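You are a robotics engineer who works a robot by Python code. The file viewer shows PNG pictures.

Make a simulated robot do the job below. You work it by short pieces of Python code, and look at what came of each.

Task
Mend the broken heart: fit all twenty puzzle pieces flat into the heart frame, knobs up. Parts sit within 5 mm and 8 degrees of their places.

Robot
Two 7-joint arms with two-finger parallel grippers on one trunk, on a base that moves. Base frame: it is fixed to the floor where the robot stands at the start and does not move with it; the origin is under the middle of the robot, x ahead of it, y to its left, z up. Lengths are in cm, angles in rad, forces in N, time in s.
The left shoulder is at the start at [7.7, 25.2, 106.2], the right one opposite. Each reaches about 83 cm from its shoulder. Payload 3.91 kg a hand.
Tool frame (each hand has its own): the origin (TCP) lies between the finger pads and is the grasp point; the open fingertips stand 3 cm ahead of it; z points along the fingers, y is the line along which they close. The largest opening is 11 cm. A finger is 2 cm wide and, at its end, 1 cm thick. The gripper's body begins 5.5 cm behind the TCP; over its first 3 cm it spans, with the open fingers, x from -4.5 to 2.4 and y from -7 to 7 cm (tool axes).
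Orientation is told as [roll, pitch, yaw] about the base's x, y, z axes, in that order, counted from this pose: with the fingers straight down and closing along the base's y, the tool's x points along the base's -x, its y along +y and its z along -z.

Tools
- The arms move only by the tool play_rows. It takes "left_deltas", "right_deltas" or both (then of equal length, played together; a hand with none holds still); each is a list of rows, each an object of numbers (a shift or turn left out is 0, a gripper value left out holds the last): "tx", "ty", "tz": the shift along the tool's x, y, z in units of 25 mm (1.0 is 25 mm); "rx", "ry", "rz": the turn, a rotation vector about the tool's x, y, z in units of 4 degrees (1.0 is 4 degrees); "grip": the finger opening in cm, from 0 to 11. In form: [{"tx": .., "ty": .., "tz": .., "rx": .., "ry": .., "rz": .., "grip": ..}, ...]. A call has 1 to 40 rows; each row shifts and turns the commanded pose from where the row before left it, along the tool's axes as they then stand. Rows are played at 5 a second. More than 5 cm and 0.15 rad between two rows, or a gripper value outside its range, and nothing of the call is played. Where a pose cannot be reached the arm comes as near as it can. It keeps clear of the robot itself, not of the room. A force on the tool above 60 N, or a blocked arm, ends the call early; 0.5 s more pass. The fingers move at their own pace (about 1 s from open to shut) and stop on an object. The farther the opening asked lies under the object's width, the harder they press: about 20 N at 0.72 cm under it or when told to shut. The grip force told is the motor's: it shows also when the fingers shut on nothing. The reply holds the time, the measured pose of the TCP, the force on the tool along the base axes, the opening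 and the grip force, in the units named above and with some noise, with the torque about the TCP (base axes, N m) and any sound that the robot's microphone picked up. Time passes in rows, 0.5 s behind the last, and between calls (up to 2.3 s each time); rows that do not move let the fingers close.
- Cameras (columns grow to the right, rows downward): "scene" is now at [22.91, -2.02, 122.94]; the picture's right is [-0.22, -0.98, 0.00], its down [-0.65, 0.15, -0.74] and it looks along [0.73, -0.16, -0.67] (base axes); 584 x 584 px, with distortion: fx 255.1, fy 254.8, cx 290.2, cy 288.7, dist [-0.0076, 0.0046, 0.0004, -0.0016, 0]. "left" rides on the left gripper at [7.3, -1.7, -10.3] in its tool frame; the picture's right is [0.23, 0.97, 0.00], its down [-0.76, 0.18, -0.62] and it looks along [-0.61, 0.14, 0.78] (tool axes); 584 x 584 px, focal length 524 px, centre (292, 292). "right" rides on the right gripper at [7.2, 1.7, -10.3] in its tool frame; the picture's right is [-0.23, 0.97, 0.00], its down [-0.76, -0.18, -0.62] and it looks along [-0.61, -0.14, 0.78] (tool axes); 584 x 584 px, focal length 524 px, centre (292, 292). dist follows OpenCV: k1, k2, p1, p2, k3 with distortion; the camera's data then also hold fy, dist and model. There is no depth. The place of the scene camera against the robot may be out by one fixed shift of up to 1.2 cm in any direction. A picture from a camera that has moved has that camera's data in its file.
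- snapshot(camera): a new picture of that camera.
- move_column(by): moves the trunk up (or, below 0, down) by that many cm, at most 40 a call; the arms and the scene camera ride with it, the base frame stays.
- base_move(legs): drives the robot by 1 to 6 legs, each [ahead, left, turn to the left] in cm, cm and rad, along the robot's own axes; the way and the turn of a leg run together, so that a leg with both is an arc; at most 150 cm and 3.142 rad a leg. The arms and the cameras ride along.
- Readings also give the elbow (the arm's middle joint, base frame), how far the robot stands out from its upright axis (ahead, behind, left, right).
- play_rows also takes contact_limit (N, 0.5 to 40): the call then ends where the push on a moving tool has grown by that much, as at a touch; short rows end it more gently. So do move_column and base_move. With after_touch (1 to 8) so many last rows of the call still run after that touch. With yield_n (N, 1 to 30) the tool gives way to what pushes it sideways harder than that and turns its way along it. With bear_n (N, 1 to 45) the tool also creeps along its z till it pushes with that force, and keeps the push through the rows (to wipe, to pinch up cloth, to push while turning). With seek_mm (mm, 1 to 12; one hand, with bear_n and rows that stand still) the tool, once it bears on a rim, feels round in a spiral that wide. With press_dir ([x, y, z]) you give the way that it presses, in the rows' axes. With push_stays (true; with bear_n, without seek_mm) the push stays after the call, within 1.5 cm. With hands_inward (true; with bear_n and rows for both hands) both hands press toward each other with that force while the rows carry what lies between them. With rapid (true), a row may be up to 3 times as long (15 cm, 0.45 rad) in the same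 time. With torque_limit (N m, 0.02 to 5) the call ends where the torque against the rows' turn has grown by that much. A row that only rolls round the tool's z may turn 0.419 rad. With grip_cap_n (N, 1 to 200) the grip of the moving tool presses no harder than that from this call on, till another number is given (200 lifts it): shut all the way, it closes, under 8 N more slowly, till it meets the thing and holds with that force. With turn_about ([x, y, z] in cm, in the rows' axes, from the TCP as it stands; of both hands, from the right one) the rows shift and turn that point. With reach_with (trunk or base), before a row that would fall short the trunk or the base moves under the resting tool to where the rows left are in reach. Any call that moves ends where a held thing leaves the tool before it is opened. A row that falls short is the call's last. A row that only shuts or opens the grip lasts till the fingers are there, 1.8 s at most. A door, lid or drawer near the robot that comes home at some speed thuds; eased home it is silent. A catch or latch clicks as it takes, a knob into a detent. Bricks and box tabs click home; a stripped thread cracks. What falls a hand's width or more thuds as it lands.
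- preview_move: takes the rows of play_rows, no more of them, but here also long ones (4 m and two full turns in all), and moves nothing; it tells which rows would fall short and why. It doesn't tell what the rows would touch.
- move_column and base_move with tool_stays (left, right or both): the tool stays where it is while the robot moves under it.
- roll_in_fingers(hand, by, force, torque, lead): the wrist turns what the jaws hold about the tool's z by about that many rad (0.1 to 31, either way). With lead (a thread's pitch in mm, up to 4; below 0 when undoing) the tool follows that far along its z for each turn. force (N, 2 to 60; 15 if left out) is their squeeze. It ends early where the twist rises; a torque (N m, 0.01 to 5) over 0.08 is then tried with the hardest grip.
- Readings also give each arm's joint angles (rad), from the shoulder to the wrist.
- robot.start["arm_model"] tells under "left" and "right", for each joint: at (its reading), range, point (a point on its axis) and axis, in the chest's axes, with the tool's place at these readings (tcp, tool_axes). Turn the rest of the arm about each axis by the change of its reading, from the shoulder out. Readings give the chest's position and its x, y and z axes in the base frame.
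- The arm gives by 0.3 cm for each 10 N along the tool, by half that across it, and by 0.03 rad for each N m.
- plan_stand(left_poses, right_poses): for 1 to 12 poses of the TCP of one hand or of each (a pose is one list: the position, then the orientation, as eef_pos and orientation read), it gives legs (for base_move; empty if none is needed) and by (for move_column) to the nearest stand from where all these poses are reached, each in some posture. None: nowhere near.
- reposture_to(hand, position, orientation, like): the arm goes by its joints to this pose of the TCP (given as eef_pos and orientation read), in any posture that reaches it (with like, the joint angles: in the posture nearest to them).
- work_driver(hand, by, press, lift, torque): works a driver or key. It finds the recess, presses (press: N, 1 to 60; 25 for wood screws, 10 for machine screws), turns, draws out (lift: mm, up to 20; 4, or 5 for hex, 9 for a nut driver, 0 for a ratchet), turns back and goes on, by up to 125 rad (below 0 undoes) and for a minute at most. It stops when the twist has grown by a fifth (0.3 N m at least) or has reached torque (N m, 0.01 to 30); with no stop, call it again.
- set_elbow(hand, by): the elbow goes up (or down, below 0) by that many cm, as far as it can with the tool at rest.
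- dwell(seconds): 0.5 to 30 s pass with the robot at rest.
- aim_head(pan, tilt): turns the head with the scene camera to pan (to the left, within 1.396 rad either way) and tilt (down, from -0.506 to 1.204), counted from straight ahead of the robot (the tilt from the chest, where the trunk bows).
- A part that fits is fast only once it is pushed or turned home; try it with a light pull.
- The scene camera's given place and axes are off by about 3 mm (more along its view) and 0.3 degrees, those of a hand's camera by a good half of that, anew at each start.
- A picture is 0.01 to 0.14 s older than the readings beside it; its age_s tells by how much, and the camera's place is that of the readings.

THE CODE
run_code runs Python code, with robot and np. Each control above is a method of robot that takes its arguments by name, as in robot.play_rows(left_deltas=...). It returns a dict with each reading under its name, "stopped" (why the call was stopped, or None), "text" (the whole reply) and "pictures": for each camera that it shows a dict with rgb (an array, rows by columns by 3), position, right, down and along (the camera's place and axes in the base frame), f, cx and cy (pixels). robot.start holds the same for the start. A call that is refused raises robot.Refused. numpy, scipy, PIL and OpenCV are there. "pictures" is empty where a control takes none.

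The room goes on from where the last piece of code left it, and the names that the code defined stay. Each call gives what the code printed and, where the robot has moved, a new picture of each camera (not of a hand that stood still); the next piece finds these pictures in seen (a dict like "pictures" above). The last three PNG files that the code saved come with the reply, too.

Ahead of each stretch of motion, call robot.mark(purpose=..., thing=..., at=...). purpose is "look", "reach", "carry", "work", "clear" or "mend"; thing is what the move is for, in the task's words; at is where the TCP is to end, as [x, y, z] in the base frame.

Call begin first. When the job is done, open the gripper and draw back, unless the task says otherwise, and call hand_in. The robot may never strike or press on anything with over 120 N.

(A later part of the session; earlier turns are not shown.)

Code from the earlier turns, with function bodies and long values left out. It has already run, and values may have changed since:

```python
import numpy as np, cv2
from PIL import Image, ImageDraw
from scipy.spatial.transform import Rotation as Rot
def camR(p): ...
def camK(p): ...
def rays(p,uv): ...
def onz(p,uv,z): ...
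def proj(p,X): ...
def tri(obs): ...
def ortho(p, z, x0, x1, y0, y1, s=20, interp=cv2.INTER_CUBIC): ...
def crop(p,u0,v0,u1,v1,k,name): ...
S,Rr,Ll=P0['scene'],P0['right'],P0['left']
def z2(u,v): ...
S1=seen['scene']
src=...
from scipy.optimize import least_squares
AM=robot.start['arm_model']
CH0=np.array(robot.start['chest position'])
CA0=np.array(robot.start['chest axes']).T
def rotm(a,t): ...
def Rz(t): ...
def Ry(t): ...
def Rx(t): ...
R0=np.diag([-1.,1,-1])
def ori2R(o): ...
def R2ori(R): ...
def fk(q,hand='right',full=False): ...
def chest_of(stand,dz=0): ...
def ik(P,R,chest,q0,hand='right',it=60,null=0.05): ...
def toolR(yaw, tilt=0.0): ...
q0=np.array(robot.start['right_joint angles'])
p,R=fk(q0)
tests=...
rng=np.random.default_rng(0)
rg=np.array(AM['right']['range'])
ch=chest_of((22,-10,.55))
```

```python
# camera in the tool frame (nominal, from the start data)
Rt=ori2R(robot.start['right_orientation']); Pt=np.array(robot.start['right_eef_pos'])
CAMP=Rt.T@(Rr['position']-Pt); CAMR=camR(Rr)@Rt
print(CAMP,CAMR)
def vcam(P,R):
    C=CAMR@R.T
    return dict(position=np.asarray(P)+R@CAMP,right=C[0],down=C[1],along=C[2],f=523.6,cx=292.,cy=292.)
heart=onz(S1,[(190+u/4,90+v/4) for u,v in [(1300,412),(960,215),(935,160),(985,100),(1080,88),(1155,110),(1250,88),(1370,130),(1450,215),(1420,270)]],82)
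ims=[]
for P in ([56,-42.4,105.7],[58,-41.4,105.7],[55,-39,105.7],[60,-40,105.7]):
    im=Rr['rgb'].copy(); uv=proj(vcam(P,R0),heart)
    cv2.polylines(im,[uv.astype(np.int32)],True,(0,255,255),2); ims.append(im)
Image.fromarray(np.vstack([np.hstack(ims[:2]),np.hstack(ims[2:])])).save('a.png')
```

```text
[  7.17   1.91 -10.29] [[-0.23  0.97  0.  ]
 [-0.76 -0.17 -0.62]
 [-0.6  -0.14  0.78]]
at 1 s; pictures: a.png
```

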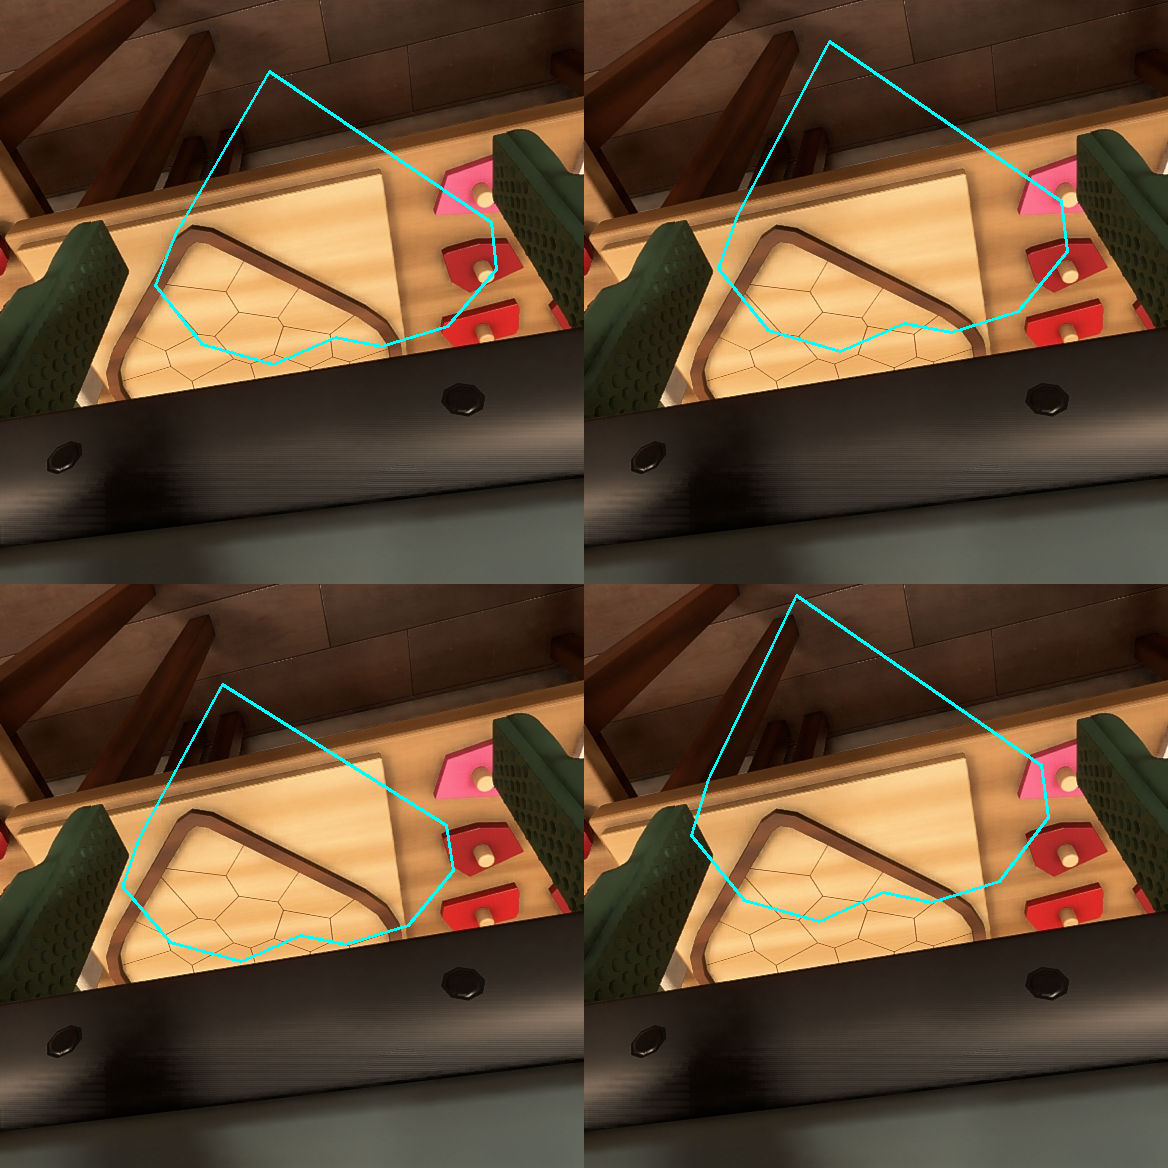

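```python
robot.mark(purpose="reach",thing="puzzle pieces (drive to the table)",at=[57.5,-41.7,105.7])
r=robot.base_move(legs=[[3,-6.3,0],[7.5,-2,0]],tool_stays="left"); print(r['text'])
LOG=[]
def keep(tag,r=None,cam='right'):
    s=robot.snapshot(camera=cam); d=dict(s['pictures'][cam]); d['tag']=tag; d['rd']={k:v for k,v in s.items() if k not in('pictures','text')}
    LOG.append(d); return d
H1=keep('heart1'); print(H1['rd'])
```

```text
time_s: 5.1
left_eef_pos: [50.43, 16.61, 106.45]
left_orientation: [-0.001, -0.001, 0.004]
left_contact_force: [0.4, 0.3, 0.4]
left_moment: [0.0, -0.02, -0.01]
left_grip_width: 10.99
left_grasp_force: 0.1
left_joint angles: [2.388, 0.949, -1.23, 2.096, -1.143, 1.951, -1.885]
left_elbow: [39.21, 42.46, 112.64]
right_eef_pos: [57.93, -41.51, 105.74]
right_orientation: [0.001, -0.001, 0.0]
right_contact_force: [0.2, -0.4, 0.2]
right_moment: [-0.01, -0.03, -0.01]
right_grip_width: 11.01
right_grasp_force: 0.1
right_joint angles: [0.099, 2.299, 0.635, 1.819, 2.201, -1.459, 0.606]
right_elbow: [31.09, -56.93, 126.49]
trunk travel left (down, up): [-32.6, 18.8]
robot x, y, heading: [11.02, -8.25, 0.003]
stands out: [52.1, 31.1, 57.8, 57.0]
chest position: [16.86, -8.1, 107.35]
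chest axes: [[0.8464, 0.0012, -0.5325], [-0.0016, 1.0, -0.0002], [0.5325, 0.001, 0.8464]]
head pan, tilt: [0.0, 1.15]
{'stopped': None, 'taken': ''}
at 5 s; pictures: scene, right, left
```

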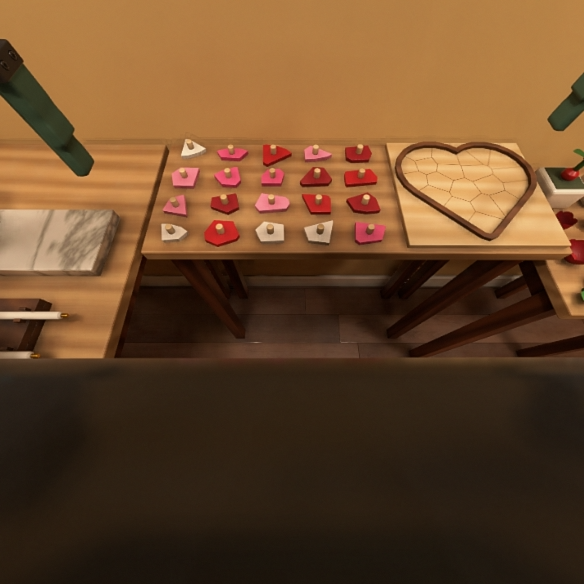

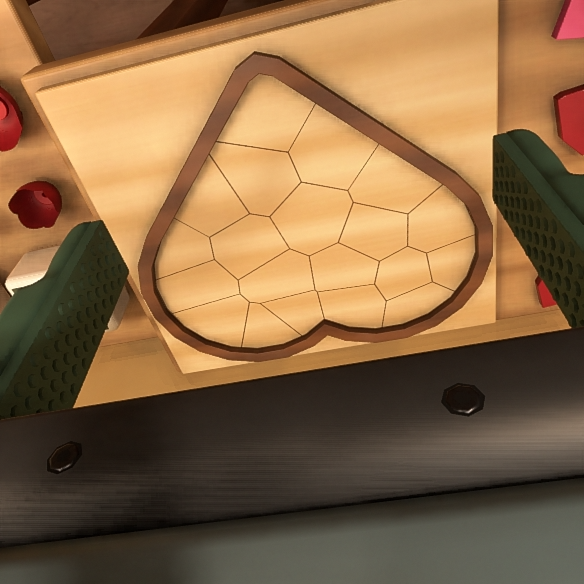

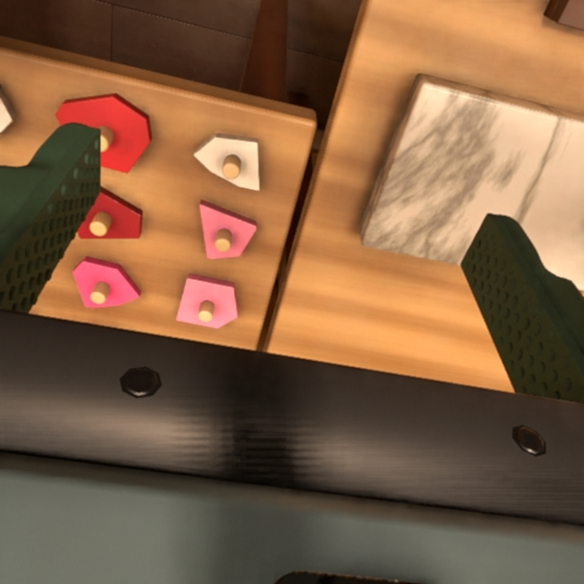

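```python
def snapavg(cam='right',n=4,tag=''):
    ps=[robot.snapshot(camera=cam)['pictures'][cam] for i in range(n)]
    d=dict(ps[0]); d['rgb']=np.clip(np.mean([p['rgb'].astype(float) for p in ps],0)+0.5,0,255).astype(np.uint8)
    for k in ('position','right','down','along'): d[k]=np.mean([p[k] for p in ps],0)
    d['sd']=np.std([p['position'] for p in ps],0); d['tag']=tag
    return d
H1=snapavg(n=6,tag='heart1'); print(H1['sd'],H1['position'],seen['right']['position'])
S2=snapavg('scene',6)
for a,b in [((227,291),(289,152)),((239,312),(301,182)),((281,326),(353,203)),((330,334),(408,214)),((166,350),(210,237)),((199,334),(250,214)),((276,353),(338,243))]:
    print(tri([(Rr,a),(H1,b)]))
print('heart tip top',tri([(Rr,(192,232)),(H1,(254,55))]))
crop(H1,100,30,540,400,3,'a.png')
Image.fromarray(ortho(H1,80.8,54,90,-64,-26,30)).save('b.png')
crop(S2,150,120,400,260,6,'c.png')
```

```text
[0. 0. 0.] [ 50.75 -39.68 115.95] [ 50.75 -39.68 115.95]
(array([ 65.68, -43.34,  80.76]), [0.001, 0.001])
(array([ 68.1 , -43.  ,  80.85]), [0.012, 0.012])
(array([ 70.47, -39.64,  81.07]), [0.112, 0.112])
(array([ 72.55, -35.62,  80.85]), [0.024, 0.024])
(array([ 71.16, -51.07,  80.78]), [0.005, 0.005])
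(array([ 69.91, -47.4 ,  80.74]), [0.028, 0.028])
(array([ 74.51, -41.29,  80.08]), [0.04, 0.04])
heart tip top (array([ 58.62, -43.81,  82.07]), [0.053, 0.053])
at 5 s; pictures: a.png, b.png, c.png
```

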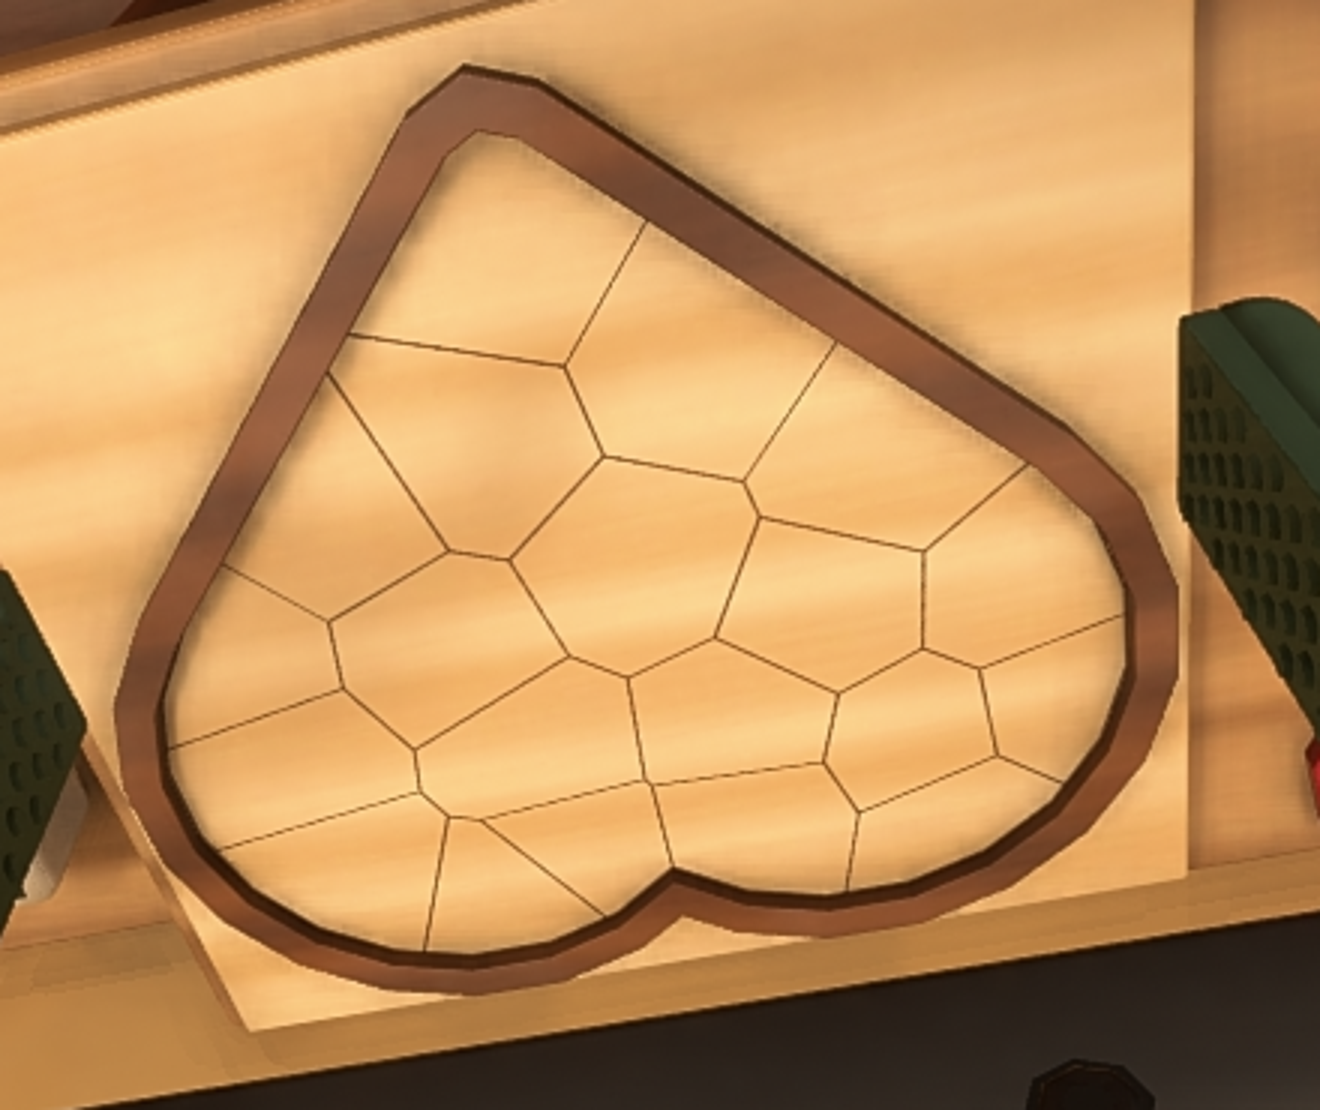

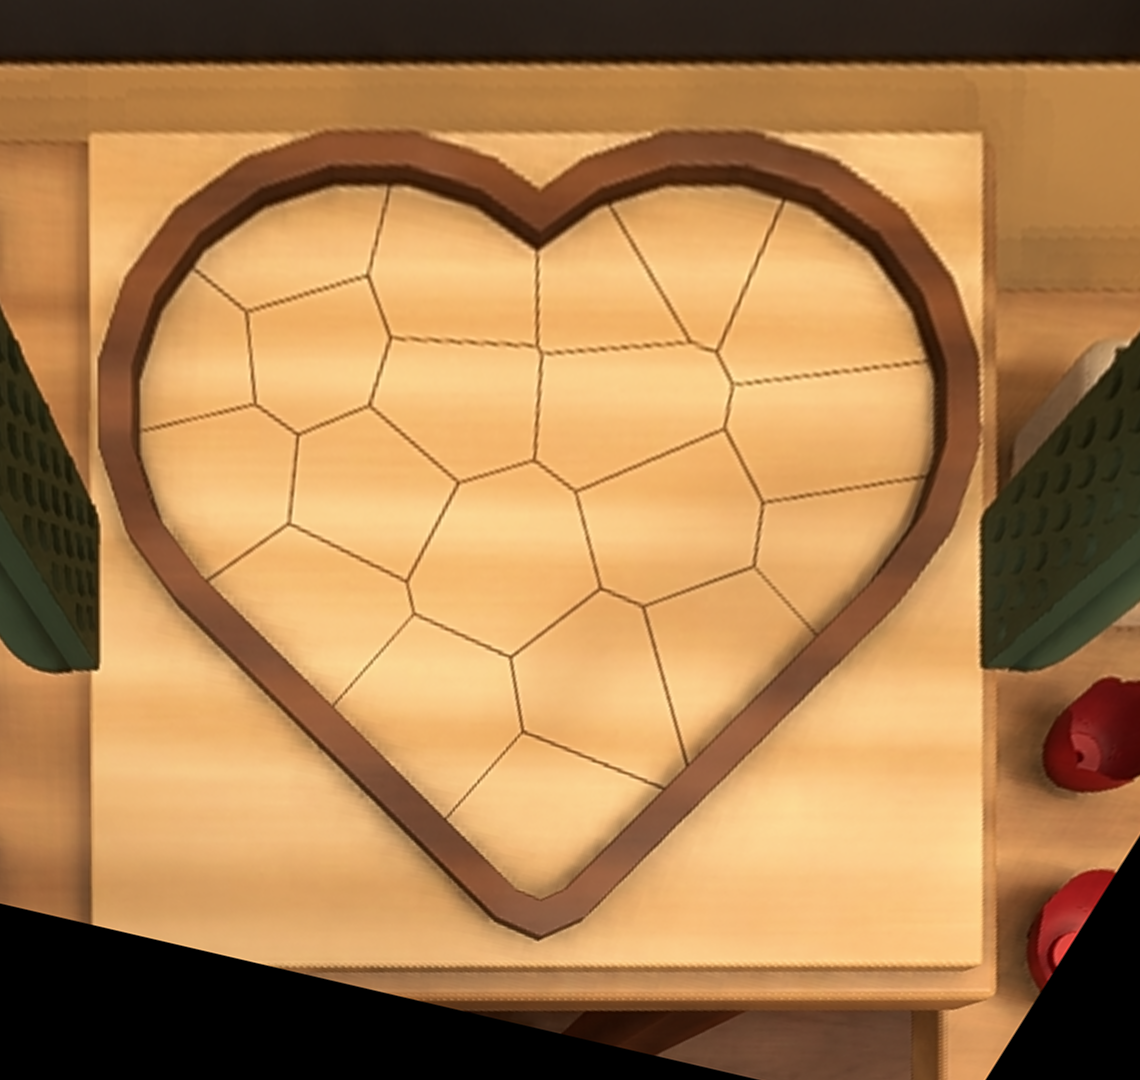

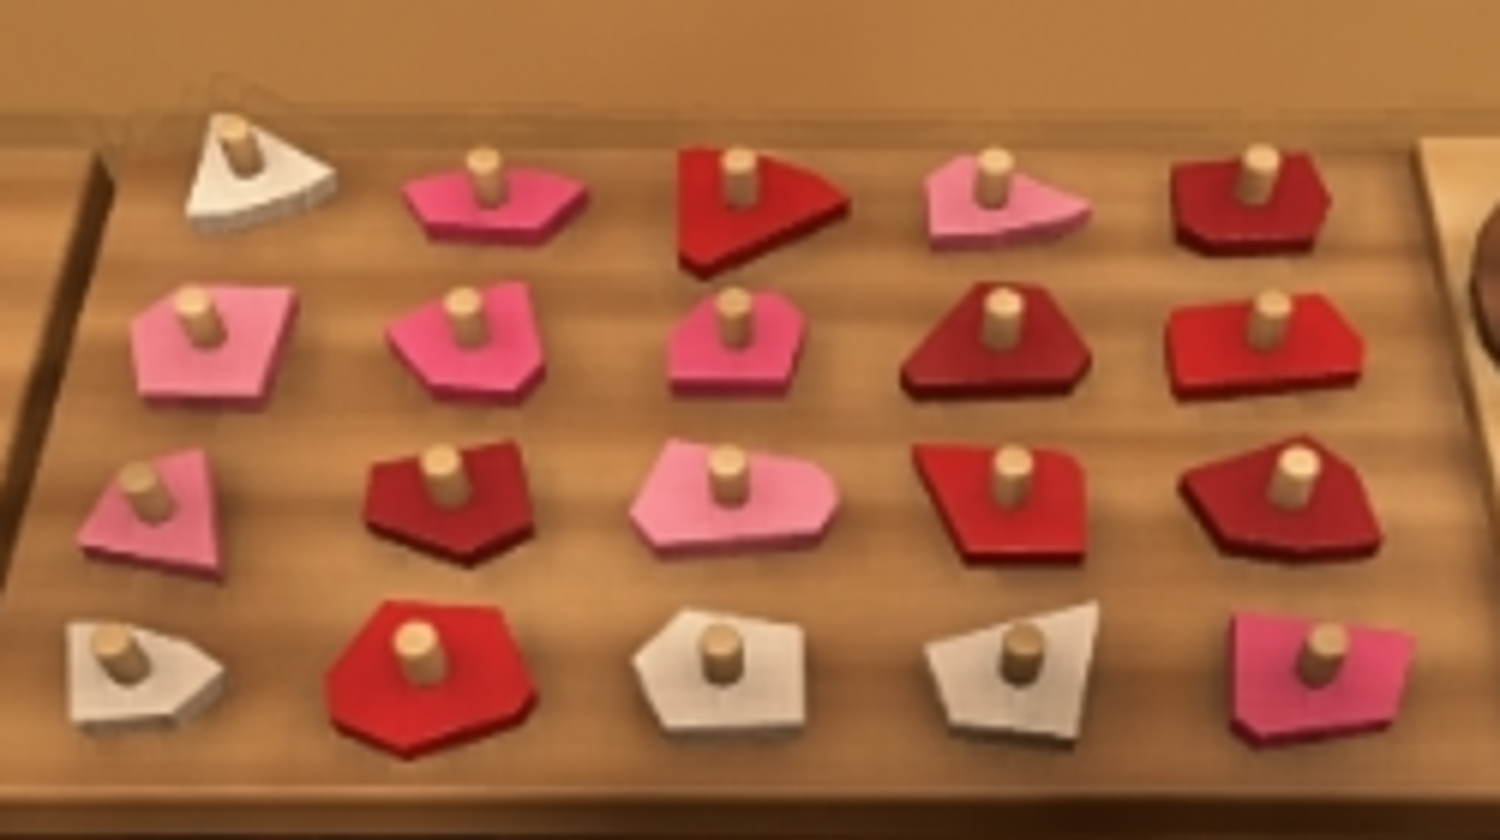

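```python
qn=np.array([0.5,1.0,0.3,2.1,1.8,-1.6,1.0])
tests=[((82.5,14),0,.45),((75,14),0,0),((75,14),3.,.25),((60,14),0,0),((60,-23),0,0),((60,-13),0,0),((63,-44),0,0),((80.5,-53),0,.25),((76,-55),0,0),((82,-23),0,.45),((60,-23),0,.25),((76,-55),3.,.45)]
for stand,dz in (((21,-9,.38),0),((21,-9,.38),8),((21,-9,.38),15),((19,-9,.45),8),((19,-9,.45),14),((17,-9,.5),10)):
    ch=chest_of(stand,dz); out=[]; 
    for (x,y),yaw,tl in tests:
        q,e,m=ik([x,y,85],toolR(yaw,tl),ch,qn if yaw<1 else qn-[0,0,0,0,0,0,3],it=150)
        el=ch[0]+ch[1]@fk(q,full=True)[2][3]
        out.append(f'{e:.0f}/{m:.2f}/{q[3]:.1f}/{el[2]:.0f}')
    print(stand,dz,' '.join(out))
```

```text
(21, -9, 0.38) 0 0/0.45/1.1/104 0/0.45/1.1/105 0/0.41/0.9/104 0/0.44/1.6/107 3/0.00/2.5/104 0/0.09/2.4/106 0/0.14/2.4/100 0/0.56/1.8/101 0/0.35/1.7/102 0/0.42/2.1/102 11/0.00/2.5/104 0/0.14/1.3/111
(21, -9, 0.38) 8 0/0.43/1.0/106 0/0.43/1.0/108 0/0.38/0.8/107 0/0.43/1.5/108 0/0.01/2.5/108 0/0.15/2.4/108 0/0.19/2.3/106 0/0.76/1.7/107 0/0.56/1.7/108 0/0.49/2.0/105 7/0.00/2.5/106 0/0.16/1.3/111
(21, -9, 0.38) 15 0/0.37/0.9/108 0/0.38/0.9/110 0/0.29/0.6/110 0/0.42/1.4/109 0/0.13/2.4/110 0/0.26/2.3/109 0/0.30/2.2/112 0/0.89/1.6/113 0/0.79/1.6/115 0/0.59/1.9/107 0/0.02/2.5/107 0/0.10/1.1/115
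(19, -9, 0.45) 8 0/0.53/1.1/106 0/0.54/1.1/108 0/0.49/0.8/107 0/0.54/1.6/109 0/0.01/2.5/108 0/0.14/2.4/108 0/0.23/2.3/106 0/0.73/1.7/106 0/0.53/1.6/108 0/0.50/2.0/105 7/0.00/2.5/107 0/0.10/1.2/111
(19, -9, 0.45) 14 0/0.48/1.0/107 0/0.49/1.0/110 0/0.42/0.7/110 0/0.53/1.5/110 0/0.11/2.4/111 0/0.24/2.3/109 0/0.32/2.2/110 0/0.88/1.6/111 0/0.70/1.5/113 0/0.59/1.9/107 0/0.00/2.5/108 0/0.05/1.1/114
(17, -9, 0.5) 10 0/0.59/1.0/106 0/0.57/1.0/109 0/0.50/0.8/108 0/0.58/1.6/109 0/0.07/2.4/110 0/0.18/2.3/108 0/0.30/2.2/107 0/0.77/1.6/107 0/0.58/1.5/109 0/0.56/2.0/106 3/0.00/2.5/109 0/0.03/1.1/112
at 5 s; pictures: none, as the robot has not moved
```

```python
robot.mark(purpose="reach",thing="puzzle pieces (take the stand at the table)",at=[57.9,-41.5,105.7])
r=robot.base_move(legs=[[7.0,-2.2,0.45]],tool_stays="right"); print(r['stopped'],r['robot x, y, heading'],r['right_eef_pos'],r['right_joint angles'])
r=robot.move_column(by=13,tool_stays="right"); print(r['text'])
```

```text
None [15.28, -8.93, 0.249] [57.9, -41.29, 105.67] [0.719, 1.766, 0.346, 2.138, 2.026, -1.871, 0.904]
time_s: 10.4
left_eef_pos: [47.05, 24.91, 119.16]
left_orientation: [0.001, -0.001, 0.251]
left_contact_force: [0.0, 0.1, 1.0]
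left_moment: [0.01, 0.02, -0.01]
left_grip_width: 10.99
left_grasp_force: 0.1
left_joint angles: [2.028, 0.888, -1.14, 2.002, -1.258, 2.009, -1.941]
left_elbow: [28.87, 45.49, 124.37]
right_eef_pos: [58.07, -41.41, 105.57]
right_orientation: [0.001, 0.001, 0.002]
right_contact_force: [0.0, 0.9, -0.4]
right_moment: [0.02, -0.01, 0.0]
right_grip_width: 11.01
right_grasp_force: 0.1
right_joint angles: [0.279, 1.686, 0.131, 2.203, 1.71, -1.564, 0.89]
right_elbow: [36.52, -63.4, 123.99]
trunk travel left (down, up): [-45.6, 5.8]
robot x, y, heading: [15.28, -8.92, 0.249]
stands out: [44.5, 28.0, 56.8, 65.4]
chest position: [17.13, -8.3, 120.91]
chest axes: [[0.9152, 0.2336, -0.3284], [-0.2473, 0.9689, -0.0001], [0.3182, 0.0813, 0.9445]]
head pan, tilt: [0.0, 1.15]
at 10 s; pictures: scene, left
```

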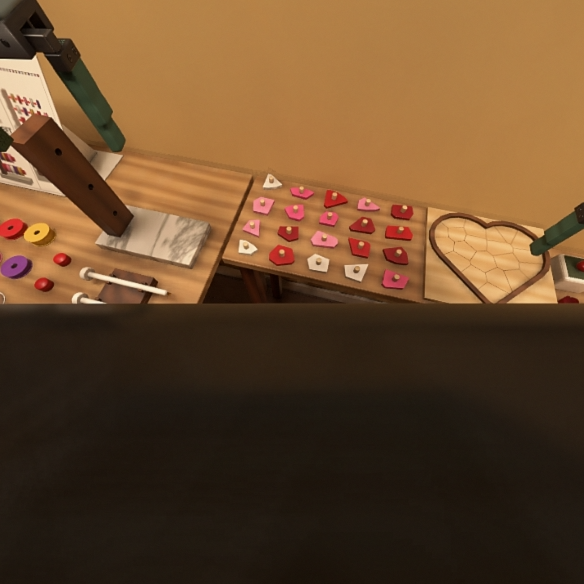

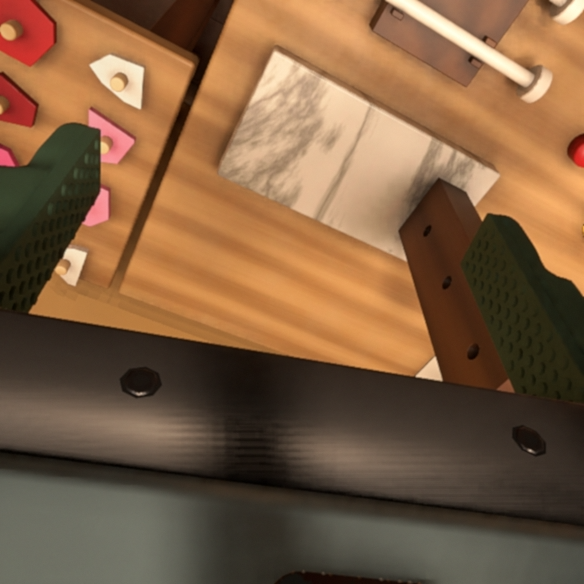

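```python
ZF=80.8
def o2w(c,r): return np.array([90-(r+0.5)/30,-26-(c+0.5)/30])
V0=dict(A=(248,311),B=(369,276),C=(391,338),D=(371,406),E=(298,434),F=(255,404),G=(539,346),G2=(542,353),H=(535,461),I=(458,482),J=(577,491),K=(726,429),L=(734,384),M=(718,351),N=(690,342),O=(764,502),P=(755,567),Q=(644,605),R=(601,589),S=(511,657),T=(414,614),U=(408,580),V=(290,523),W=(524,733),
 b1=(196,270),b2=(390,186),b3=(538,250),b4=(611,207),b5=(783,203),b6=(927,361),b7=(925,477),b8=(817,635),b9=(688,764),b10=(664,789),b11=(447,819),b12=(335,705),b13=(208,580),b14=(141,430))
V={k:o2w(*v) for k,v in V0.items()}
EDG='A-B B-C C-D D-E E-F F-A C-G G-G2 G2-H H-I I-D H-J J-K K-L L-M M-N N-G2 K-O O-P P-Q Q-R R-J R-S S-T T-U U-I U-V V-E S-W A-b1 B-b2 G-b3 N-b4 M-b5 L-b6 O-b7 P-b8 Q-b9 W-b10 W-b11 T-b12 V-b13 F-b14'.split()
EDG=[e.split('-') for e in EDG]
# the rim's top, seen at its own height
for i,z in enumerate((81.5,)):
    o=ortho(H1,z,56,87,-60,-28,45)
    Image.fromarray(o).save('a.png')
Image.fromarray(ortho(H1,80.8,72,87,-60,-28,50)).save('b.png')
```

```text
at 10 s; pictures: a.png, b.png
```

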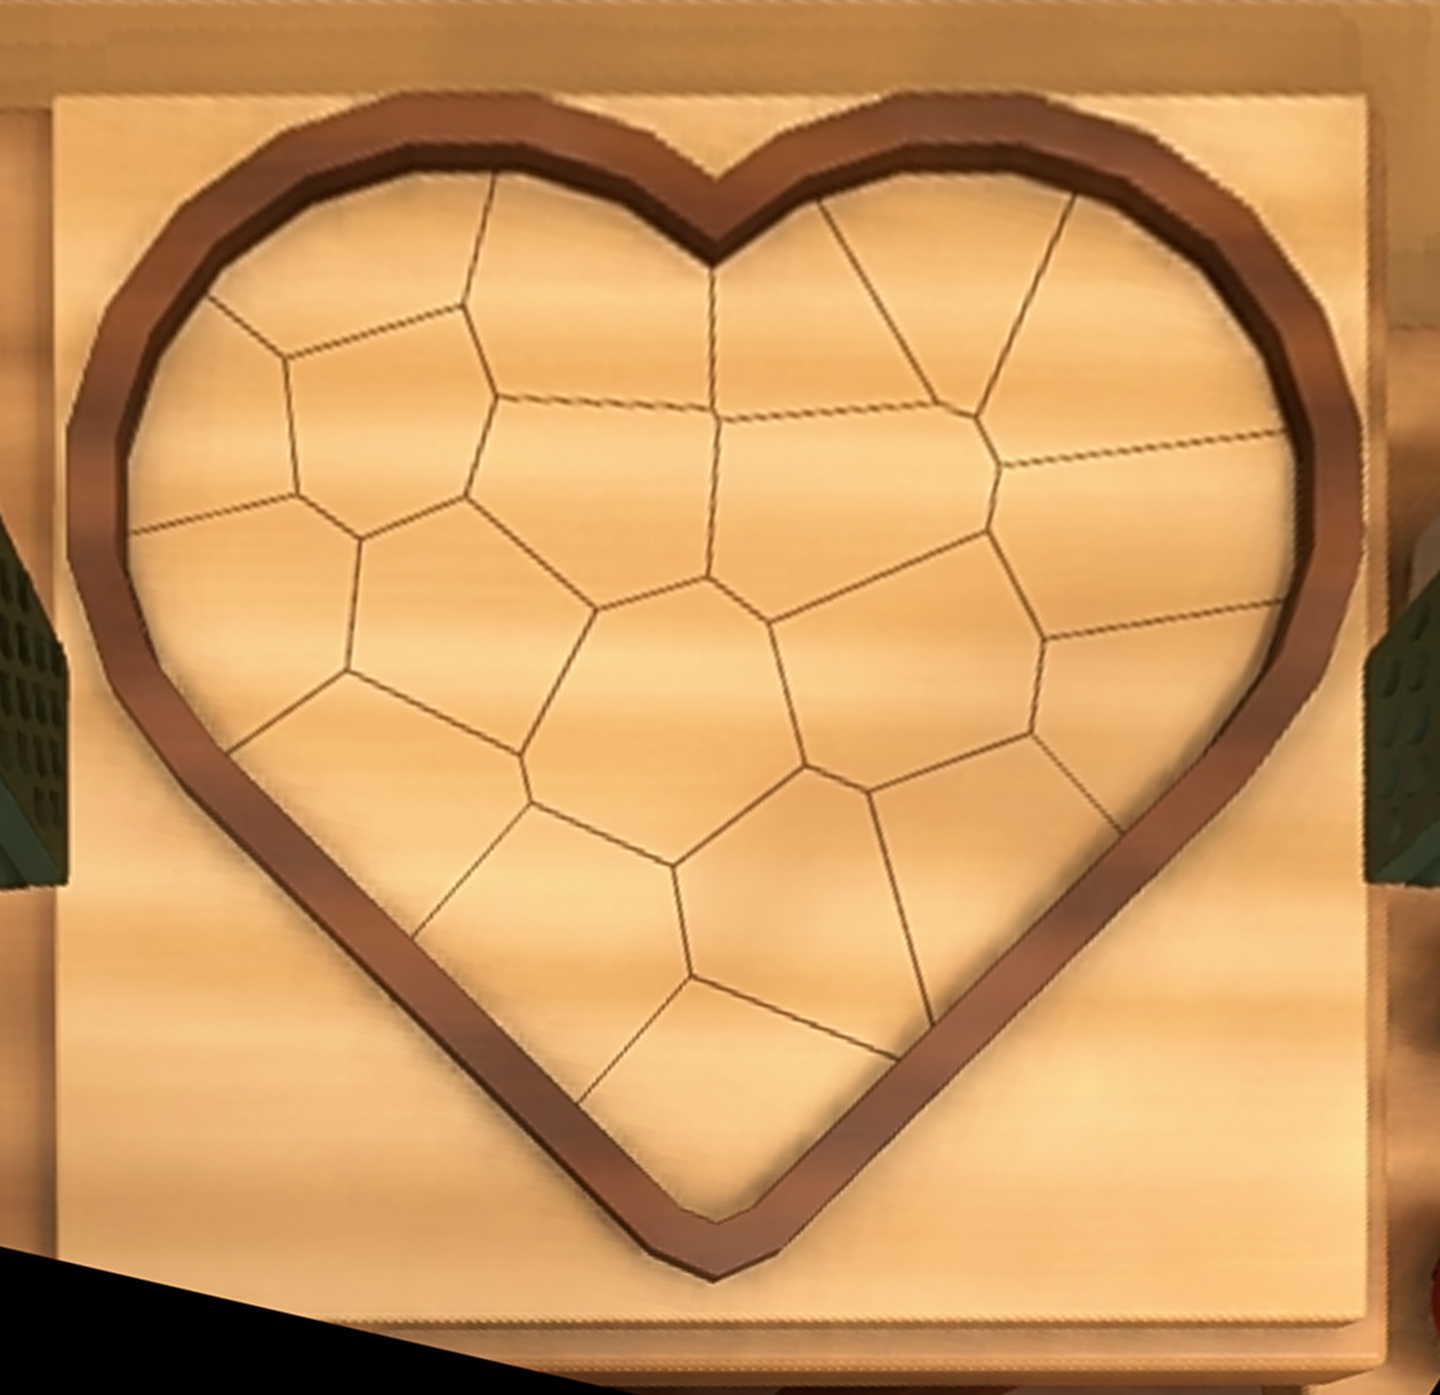

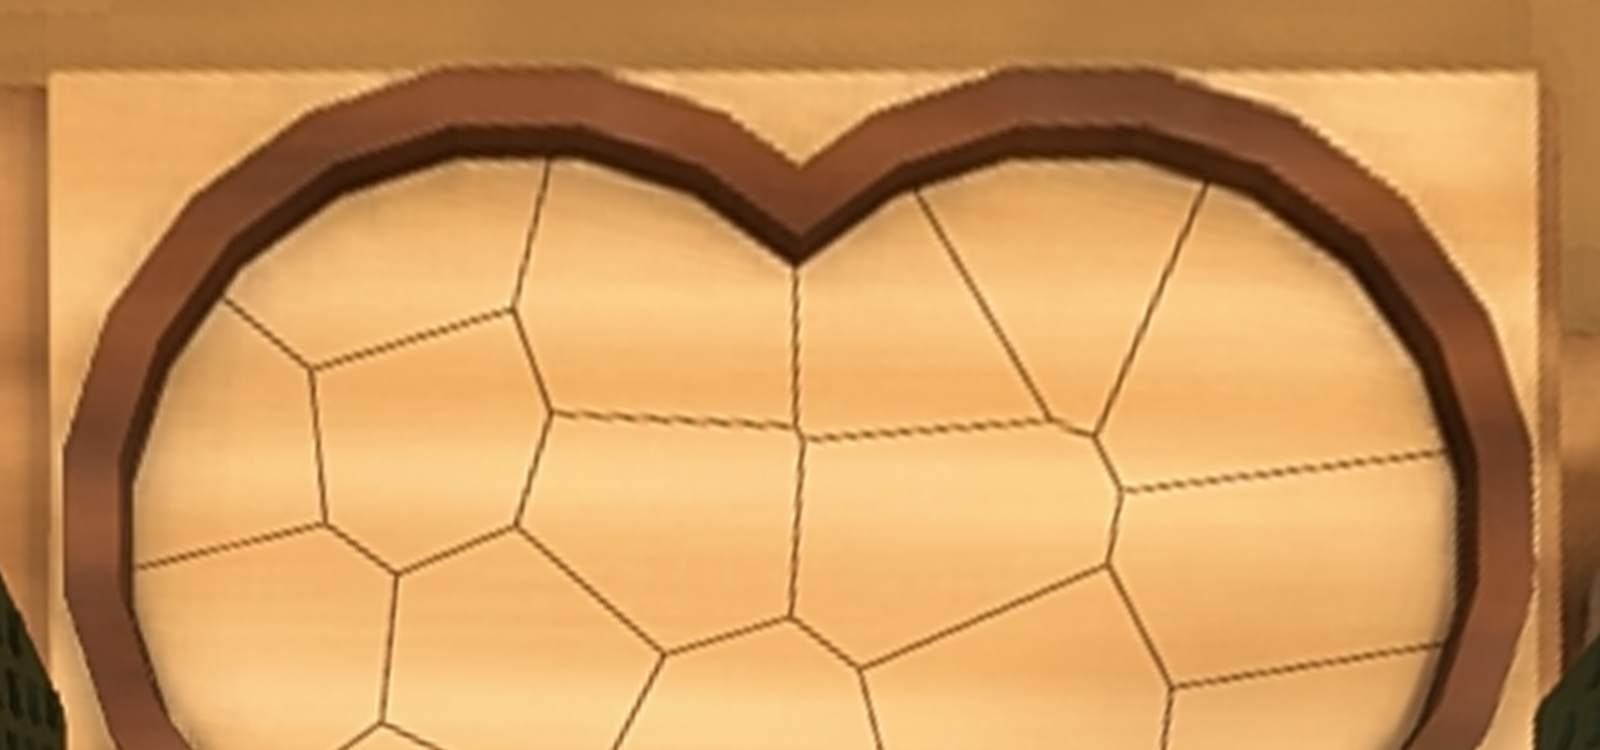

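```python
src=r'''
from scipy.ndimage import map_coordinates, gaussian_filter1d
def samp(img,uv):
    sh=uv.shape[:-1]; u=uv.reshape(1,-1,2).astype(np.float32)
    out=[]
    for i in range(0,u.shape[1],30000):
        out.append(cv2.remap(img,u[:,i:i+30000,0],u[:,i:i+30000,1],cv2.INTER_CUBIC,borderMode=cv2.BORDER_REPLICATE)[0])
    out=np.concatenate(out,0)
    return out.reshape(sh+out.shape[1:])
def fimg(p):
    if '_f' not in p: p['_f']=p['rgb'].astype(np.float32)
    return p['_f']
def profiles(p,uv,nrm,rng_,st=0.25):
    ts=np.arange(-rng_-2,rng_+2+1e-6,st)
    tan=np.c_[-nrm[:,1],nrm[:,0]]
    pr=0
    for o in (-1,0,1):
        pr=pr+samp(fimg(p),uv[:,None,:]+ts[None,:,None]*nrm[:,None,:]+o*tan[:,None,:])
    return ts,pr/3
def peak(ts,s,rng_):
    s=np.where(np.abs(ts)[None,:]<=rng_,s,-1e9) if False else s
    ok=np.abs(ts)<=rng_; i0=np.argmax(ok); i=np.argmax(s[:,ok],1)+i0; n=np.arange(len(s))
    a,b,c=s[n,i-1],s[n,i],s[n,i+1]; den=a-2*b+c
    off=np.where(den<-1e-9,0.5*(a-c)/np.minimum(den,-1e-9),0)
    good=(b>=a)&(b>=c)
    return ts[i]+np.clip(off,-1,1)*(ts[1]-ts[0]), np.where(good,b,0)
def find_line(p,uv,nrm,rng_=3):
    ts,pr=profiles(p,uv,nrm,rng_); g=np.log(pr.mean(2)+10)
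    s=gaussian_filter1d(g,3.5,axis=1,order=2,mode='nearest')*16
    return peak(ts,s,rng_)
def find_edge(p,uv,nrm,rng_=3,sign=None,w=None):
    ts,pr=profiles(p,uv,nrm,rng_)
    d=gaussian_filter1d(pr,2.5,axis=1,order=1,mode='nearest')*4
    if w is not None: s=(d*np.asarray(w).reshape(-1,1,3)).sum(2)
    elif sign is not None: s=sign*d.mean(2)
    else: s=np.linalg.norm(d,axis=2)
    return peak(ts,s,rng_)
def seg_pts(p,a,b,step=3.,margin=3.):
    ua,ub=proj(p,[a,b]); L=np.linalg.norm(ub-ua)
    if L<2*margin+1: return np.zeros(0)
    n=max(1,int((L-2*margin)/step))
    return (margin+(np.arange(n)+0.5)/n*(L-2*margin))/L
def seg_uvn(p,a,b,t):
    a=np.asarray(a,float); b=np.asarray(b,float)
    X=a+t[:,None]*(b-a); uv=proj(p,X); d=proj(p,X+1e-3*(b-a))-uv
    d/=np.linalg.norm(d,axis=1,keepdims=True)
    return uv,np.c_[d[:,1],-d[:,0]]
def area(P): return 0.5*np.sum(P[:,0]*np.roll(P[:,1],-1)-P[:,1]*np.roll(P[:,0],-1))
def centroid(P):
    Q=np.roll(P,-1,0); c=P[:,0]*Q[:,1]-P[:,1]*Q[:,0]
    return ((P+Q)*c[:,None]).sum(0)/(3*c.sum())
def clip(P,a,n):
    # keep (x-a).n<=0
    out=[]; d=(P-a)@n
    for i in range(len(P)):
        j=(i+1)%len(P)
        if d[i]<=0: out.append(P[i])
        if d[i]*d[j]<0: out.append(P[i]+(P[j]-P[i])*d[i]/(d[i]-d[j]))
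    return np.array(out)
def inset(P,g):
    Q=np.array([[-1e3,-1e3],[1e3,-1e3],[1e3,1e3],[-1e3,1e3]]); g=np.broadcast_to(g,len(P))
    for i in range(len(P)):
        e=P[(i+1)%len(P)]-P[i]; n=np.array([e[1],-e[0]])/np.linalg.norm(e)
        Q=clip(Q,P[i]-g[i]*n,n)
    return Q
def z3(P,z): 
    P=np.atleast_2d(P); return np.c_[P,np.full(len(P),z)]
def R2(t): return np.array([[np.cos(t),-np.sin(t)],[np.sin(t),np.cos(t)]])
'''
open('lib3.py','w').write(src); exec(src)
names=list(V)
def line_obs(p,V,z,rng_=3):
    obs=[]
    for a,b in EDG:
        A,B=np.r_[V[a],z],np.r_[V[b],z]
        t=seg_pts(p,A,B,2.5,3.5 if not b.startswith('b') else 4.5)
        if len(t)==0: continue
        uv,n=seg_uvn(p,A,B,t); off,s=find_line(p,uv,n,rng_)
        for i in range(len(t)):
            if s[i]>0.03: obs.append((a,b,uv[i]+off[i]*n[i],s[i]))
    return obs
for it in range(2):
    obs=line_obs(H1,V,ZF,2.5)
    W=onz(H1,[o[2] for o in obs],ZF)[:,:2]; ia=np.array([names.index(o[0]) for o in obs]); ib=np.array([names.index(o[1]) for o in obs])
    x0=np.array([V[n] for n in names])
    def res(x):
        X=x.reshape(-1,2); e=X[ib]-X[ia]; e/=np.linalg.norm(e,axis=1,keepdims=True); d=W-X[ia]
        return np.r_[d[:,0]*e[:,1]-d[:,1]*e[:,0],0.05*(X-x0).ravel()]
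    s=least_squares(res,x0.ravel(),loss='soft_l1',f_scale=0.02)
    V={n:v for n,v in zip(names,s.x.reshape(-1,2))}
    print(len(obs),np.std(s.fun[:len(obs)]).round(4),np.abs(s.x-x0.ravel()).max(),np.median([o[3] for o in obs]))
# rim
half=[(716,243),(632,184),(520,145),(410,144),(303,177),(213,244),(148,336),(116,442),(118,556),(157,663),(224,750),(680,1207),(716,1222)]
h0=np.array([[87-(r+.5)/45,(715.5-c)/45] for c,r in half]); yc0=-28-716/45
def rimpoly(x):
    h=x[3:].reshape(-1,2).copy(); h[0,1]=0; h[-1,1]=0
    P=np.r_[h,(h[1:-1]*[1,-1])[::-1]]
    return (P-[72,0])@R2(x[1]).T+[72,x[0]]
x=np.r_[yc0,0,0.7,h0.ravel()]
for it in range(3):
    P=rimpoly(x); ob=[]
    for i in range(len(P)):
        j=(i+1)%len(P); e=P[j]-P[i]; nout=np.array([e[1],-e[0]])/np.linalg.norm(e)
        face=-nout@(H1['position'][:2]-P[i])/35*x[2]   # visible width of the inner wall, cm
        for top in (1,0):
            if top==0 and face<0.2: continue
            if top==1 and -0.02<face<0.2: continue
            z=ZF+x[2]*top; A,B=np.r_[P[i],z],np.r_[P[j],z]
            t=seg_pts(H1,A,B,2.5,3); uv,n=seg_uvn(H1,A,B,t)
            sg=np.sign((proj(H1,A+np.r_[nout*0.1,0])-proj(H1,A))[0]@n[0]); n=n*sg
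            off,s=find_edge(H1,uv,n,2,sign=(1 if (top==1 and face>0) else -1))
            ob+=[(i,j,top,uv[k]+off[k]*n[k]) for k in range(len(t)) if s[k]>3]
    I=np.array([o[0] for o in ob]);J=np.array([o[1] for o in ob]);T=np.array([o[2] for o in ob]);UV=np.array([o[3] for o in ob]); xs=x.copy()
    def res(x):
        P=rimpoly(x); Wd=onz(H1,UV,ZF+x[2]*T)[:,:2]; e=P[J]-P[I]; e/=np.linalg.norm(e,axis=1,keepdims=True); d=Wd-P[I]
        return np.r_[d[:,0]*e[:,1]-d[:,1]*e[:,0],0.05*(x-xs)]
    s=least_squares(res,x,loss='soft_l1',f_scale=0.02); x=s.x
    print(len(ob),np.std(s.fun[:len(ob)]).round(4),x[:3].round(4).tolist())
RIM=rimpoly(x); RIMH=x[2]; print(RIM[:13], area(RIM)); print(np.linalg.norm(np.diff(RIM[:13],axis=0),axis=1))
```

```text
512 0.0049 0.0701182841966741 0.27474773
509 0.0049 0.005497283403741449 0.27625683
392 0.0153 [-43.8874, 0.0, 0.7258]
392 0.0155 [-43.8874, 0.0001, 0.7268]
392 0.0156 [-43.8876, 0.0001, 0.7266]
[[ 81.61 -43.89]
 [ 83.05 -41.9 ]
 [ 83.79 -39.59]
 [ 83.79 -37.13]
 [ 83.05 -34.82]
 [ 81.59 -32.79]
 [ 79.59 -31.36]
 [ 77.22 -30.6 ]
 [ 74.63 -30.63]
 [ 72.27 -31.5 ]
 [ 70.49 -32.81]
 [ 60.19 -43.09]
 [ 59.84 -43.89]] 435.71976350793875
[ 2.45  2.43  2.46  2.43  2.5   2.46  2.5   2.59  2.51  2.21 14.56  0.87]
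at 10 s; pictures: none, as the robot has not moved
```

```python
CH={1:'b1 A B b2',2:'b2 B C G b3',3:'b3 G G2 N b4',4:'b4 N M b5',5:'b5 M L b6',6:'b6 L K O b7',7:'b7 O P b8',8:'b8 P Q b9',9:'b9 Q R S W b10',10:'b10 W b11',11:'b11 W S T b12',12:'b12 T U V b13',13:'b13 V E F b14',14:'b14 F A b1',
15:'A B C D E F A',16:'C G G2 H I D C',17:'G2 N M L K J H G2',18:'J K O P Q R J',19:'H J R S T U I H',20:'D I U V E D'}
def build_cells(V,RIM):
    C={}
    for k,ch in CH.items():
        ch=ch.split(); pts=np.array([V[n] for n in ch]); c=pts[:-1].mean(0) if k>14 else pts.mean(0)
        if k>14:
            P=pts[:-1]; P=P if area(P)>0 else P[::-1]
        else:
            P=np.array([[0,-100.],[200,-100],[200,100],[0,100]])
            for a,b in zip(pts[:-1],pts[1:]):
                if np.linalg.norm(b-a)<0.4: continue
                e=b-a; n=np.array([e[1],-e[0]]); n*=-np.sign((c-a)@n); P=clip(P,a,n)
            for i in range(len(RIM)):
                a,b=RIM[i],RIM[(i+1)%len(RIM)]
                if i in (0,1,2) and c[1]<RIM[0,1]: continue
                if i in (21,22,23) and c[1]>RIM[0,1]: continue
                e=b-a; n=np.array([e[1],-e[0]]); P=clip(P,a,n)
        C[k]=P
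    return C
CELL=build_cells(V,RIM)
print({k:(len(P),round(area(P),1)) for k,P in CELL.items()}, sum(area(P) for P in CELL.values()))
o=ortho(H1,80.8,56,87,-60,-28,30).copy()
def w2o(P,x1,y1,s): return np.c_[(y1-P[:,1])*s-0.5,(x1-P[:,0])*s-0.5]
for k,P in CELL.items():
    cv2.polylines(o,[np.round(w2o(inset(P,0.1),87,-28,30)*16).astype(np.int32)],True,(0,0,255),1,cv2.LINE_AA,4)
    c=w2o(centroid(P)[None],87,-28,30)[0]; cv2.putText(o,str(k),(int(c[0])-10,int(c[1])+5),0,0.7,(0,0,0),2)
Image.fromarray(o).save('a.png')
# scene camera's shift from the frame lines
o=ortho(S2,80.8,56,87,-60,-28,30).copy()
for k,P in CELL.items(): cv2.polylines(o,[np.round(w2o(P,87,-28,30)*16).astype(np.int32)],True,(0,0,255),1,cv2.LINE_AA,4)
Image.fromarray(o).save('b.png')
Image.fromarray(ortho(S2,80.7,55,88,-28,20,30)).save('c.png')
```

```text
{1: (7, np.float64(17.1)), 2: (7, np.float64(23.5)), 3: (5, np.float64(16.6)), 4: (6, np.float64(18.4)), 5: (7, np.float64(26.4)), 6: (7, np.float64(25.7)), 7: (6, np.float64(17.7)), 8: (4, np.float64(20.6)), 9: (6, np.float64(24.6)), 10: (6, np.float64(23.1)), 11: (5, np.float64(25.9)), 12: (6, np.float64(23.1)), 13: (7, np.float64(21.7)), 14: (6, np.float64(14.6)), 15: (6, np.float64(18.1)), 16: (6, np.float64(20.8)), 17: (7, np.float64(24.1)), 18: (6, np.float64(24.7)), 19: (7, np.float64(28.2)), 20: (5, np.float64(20.8))} 435.7390598121551
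at 10 s; pictures: a.png, b.png, c.png
```

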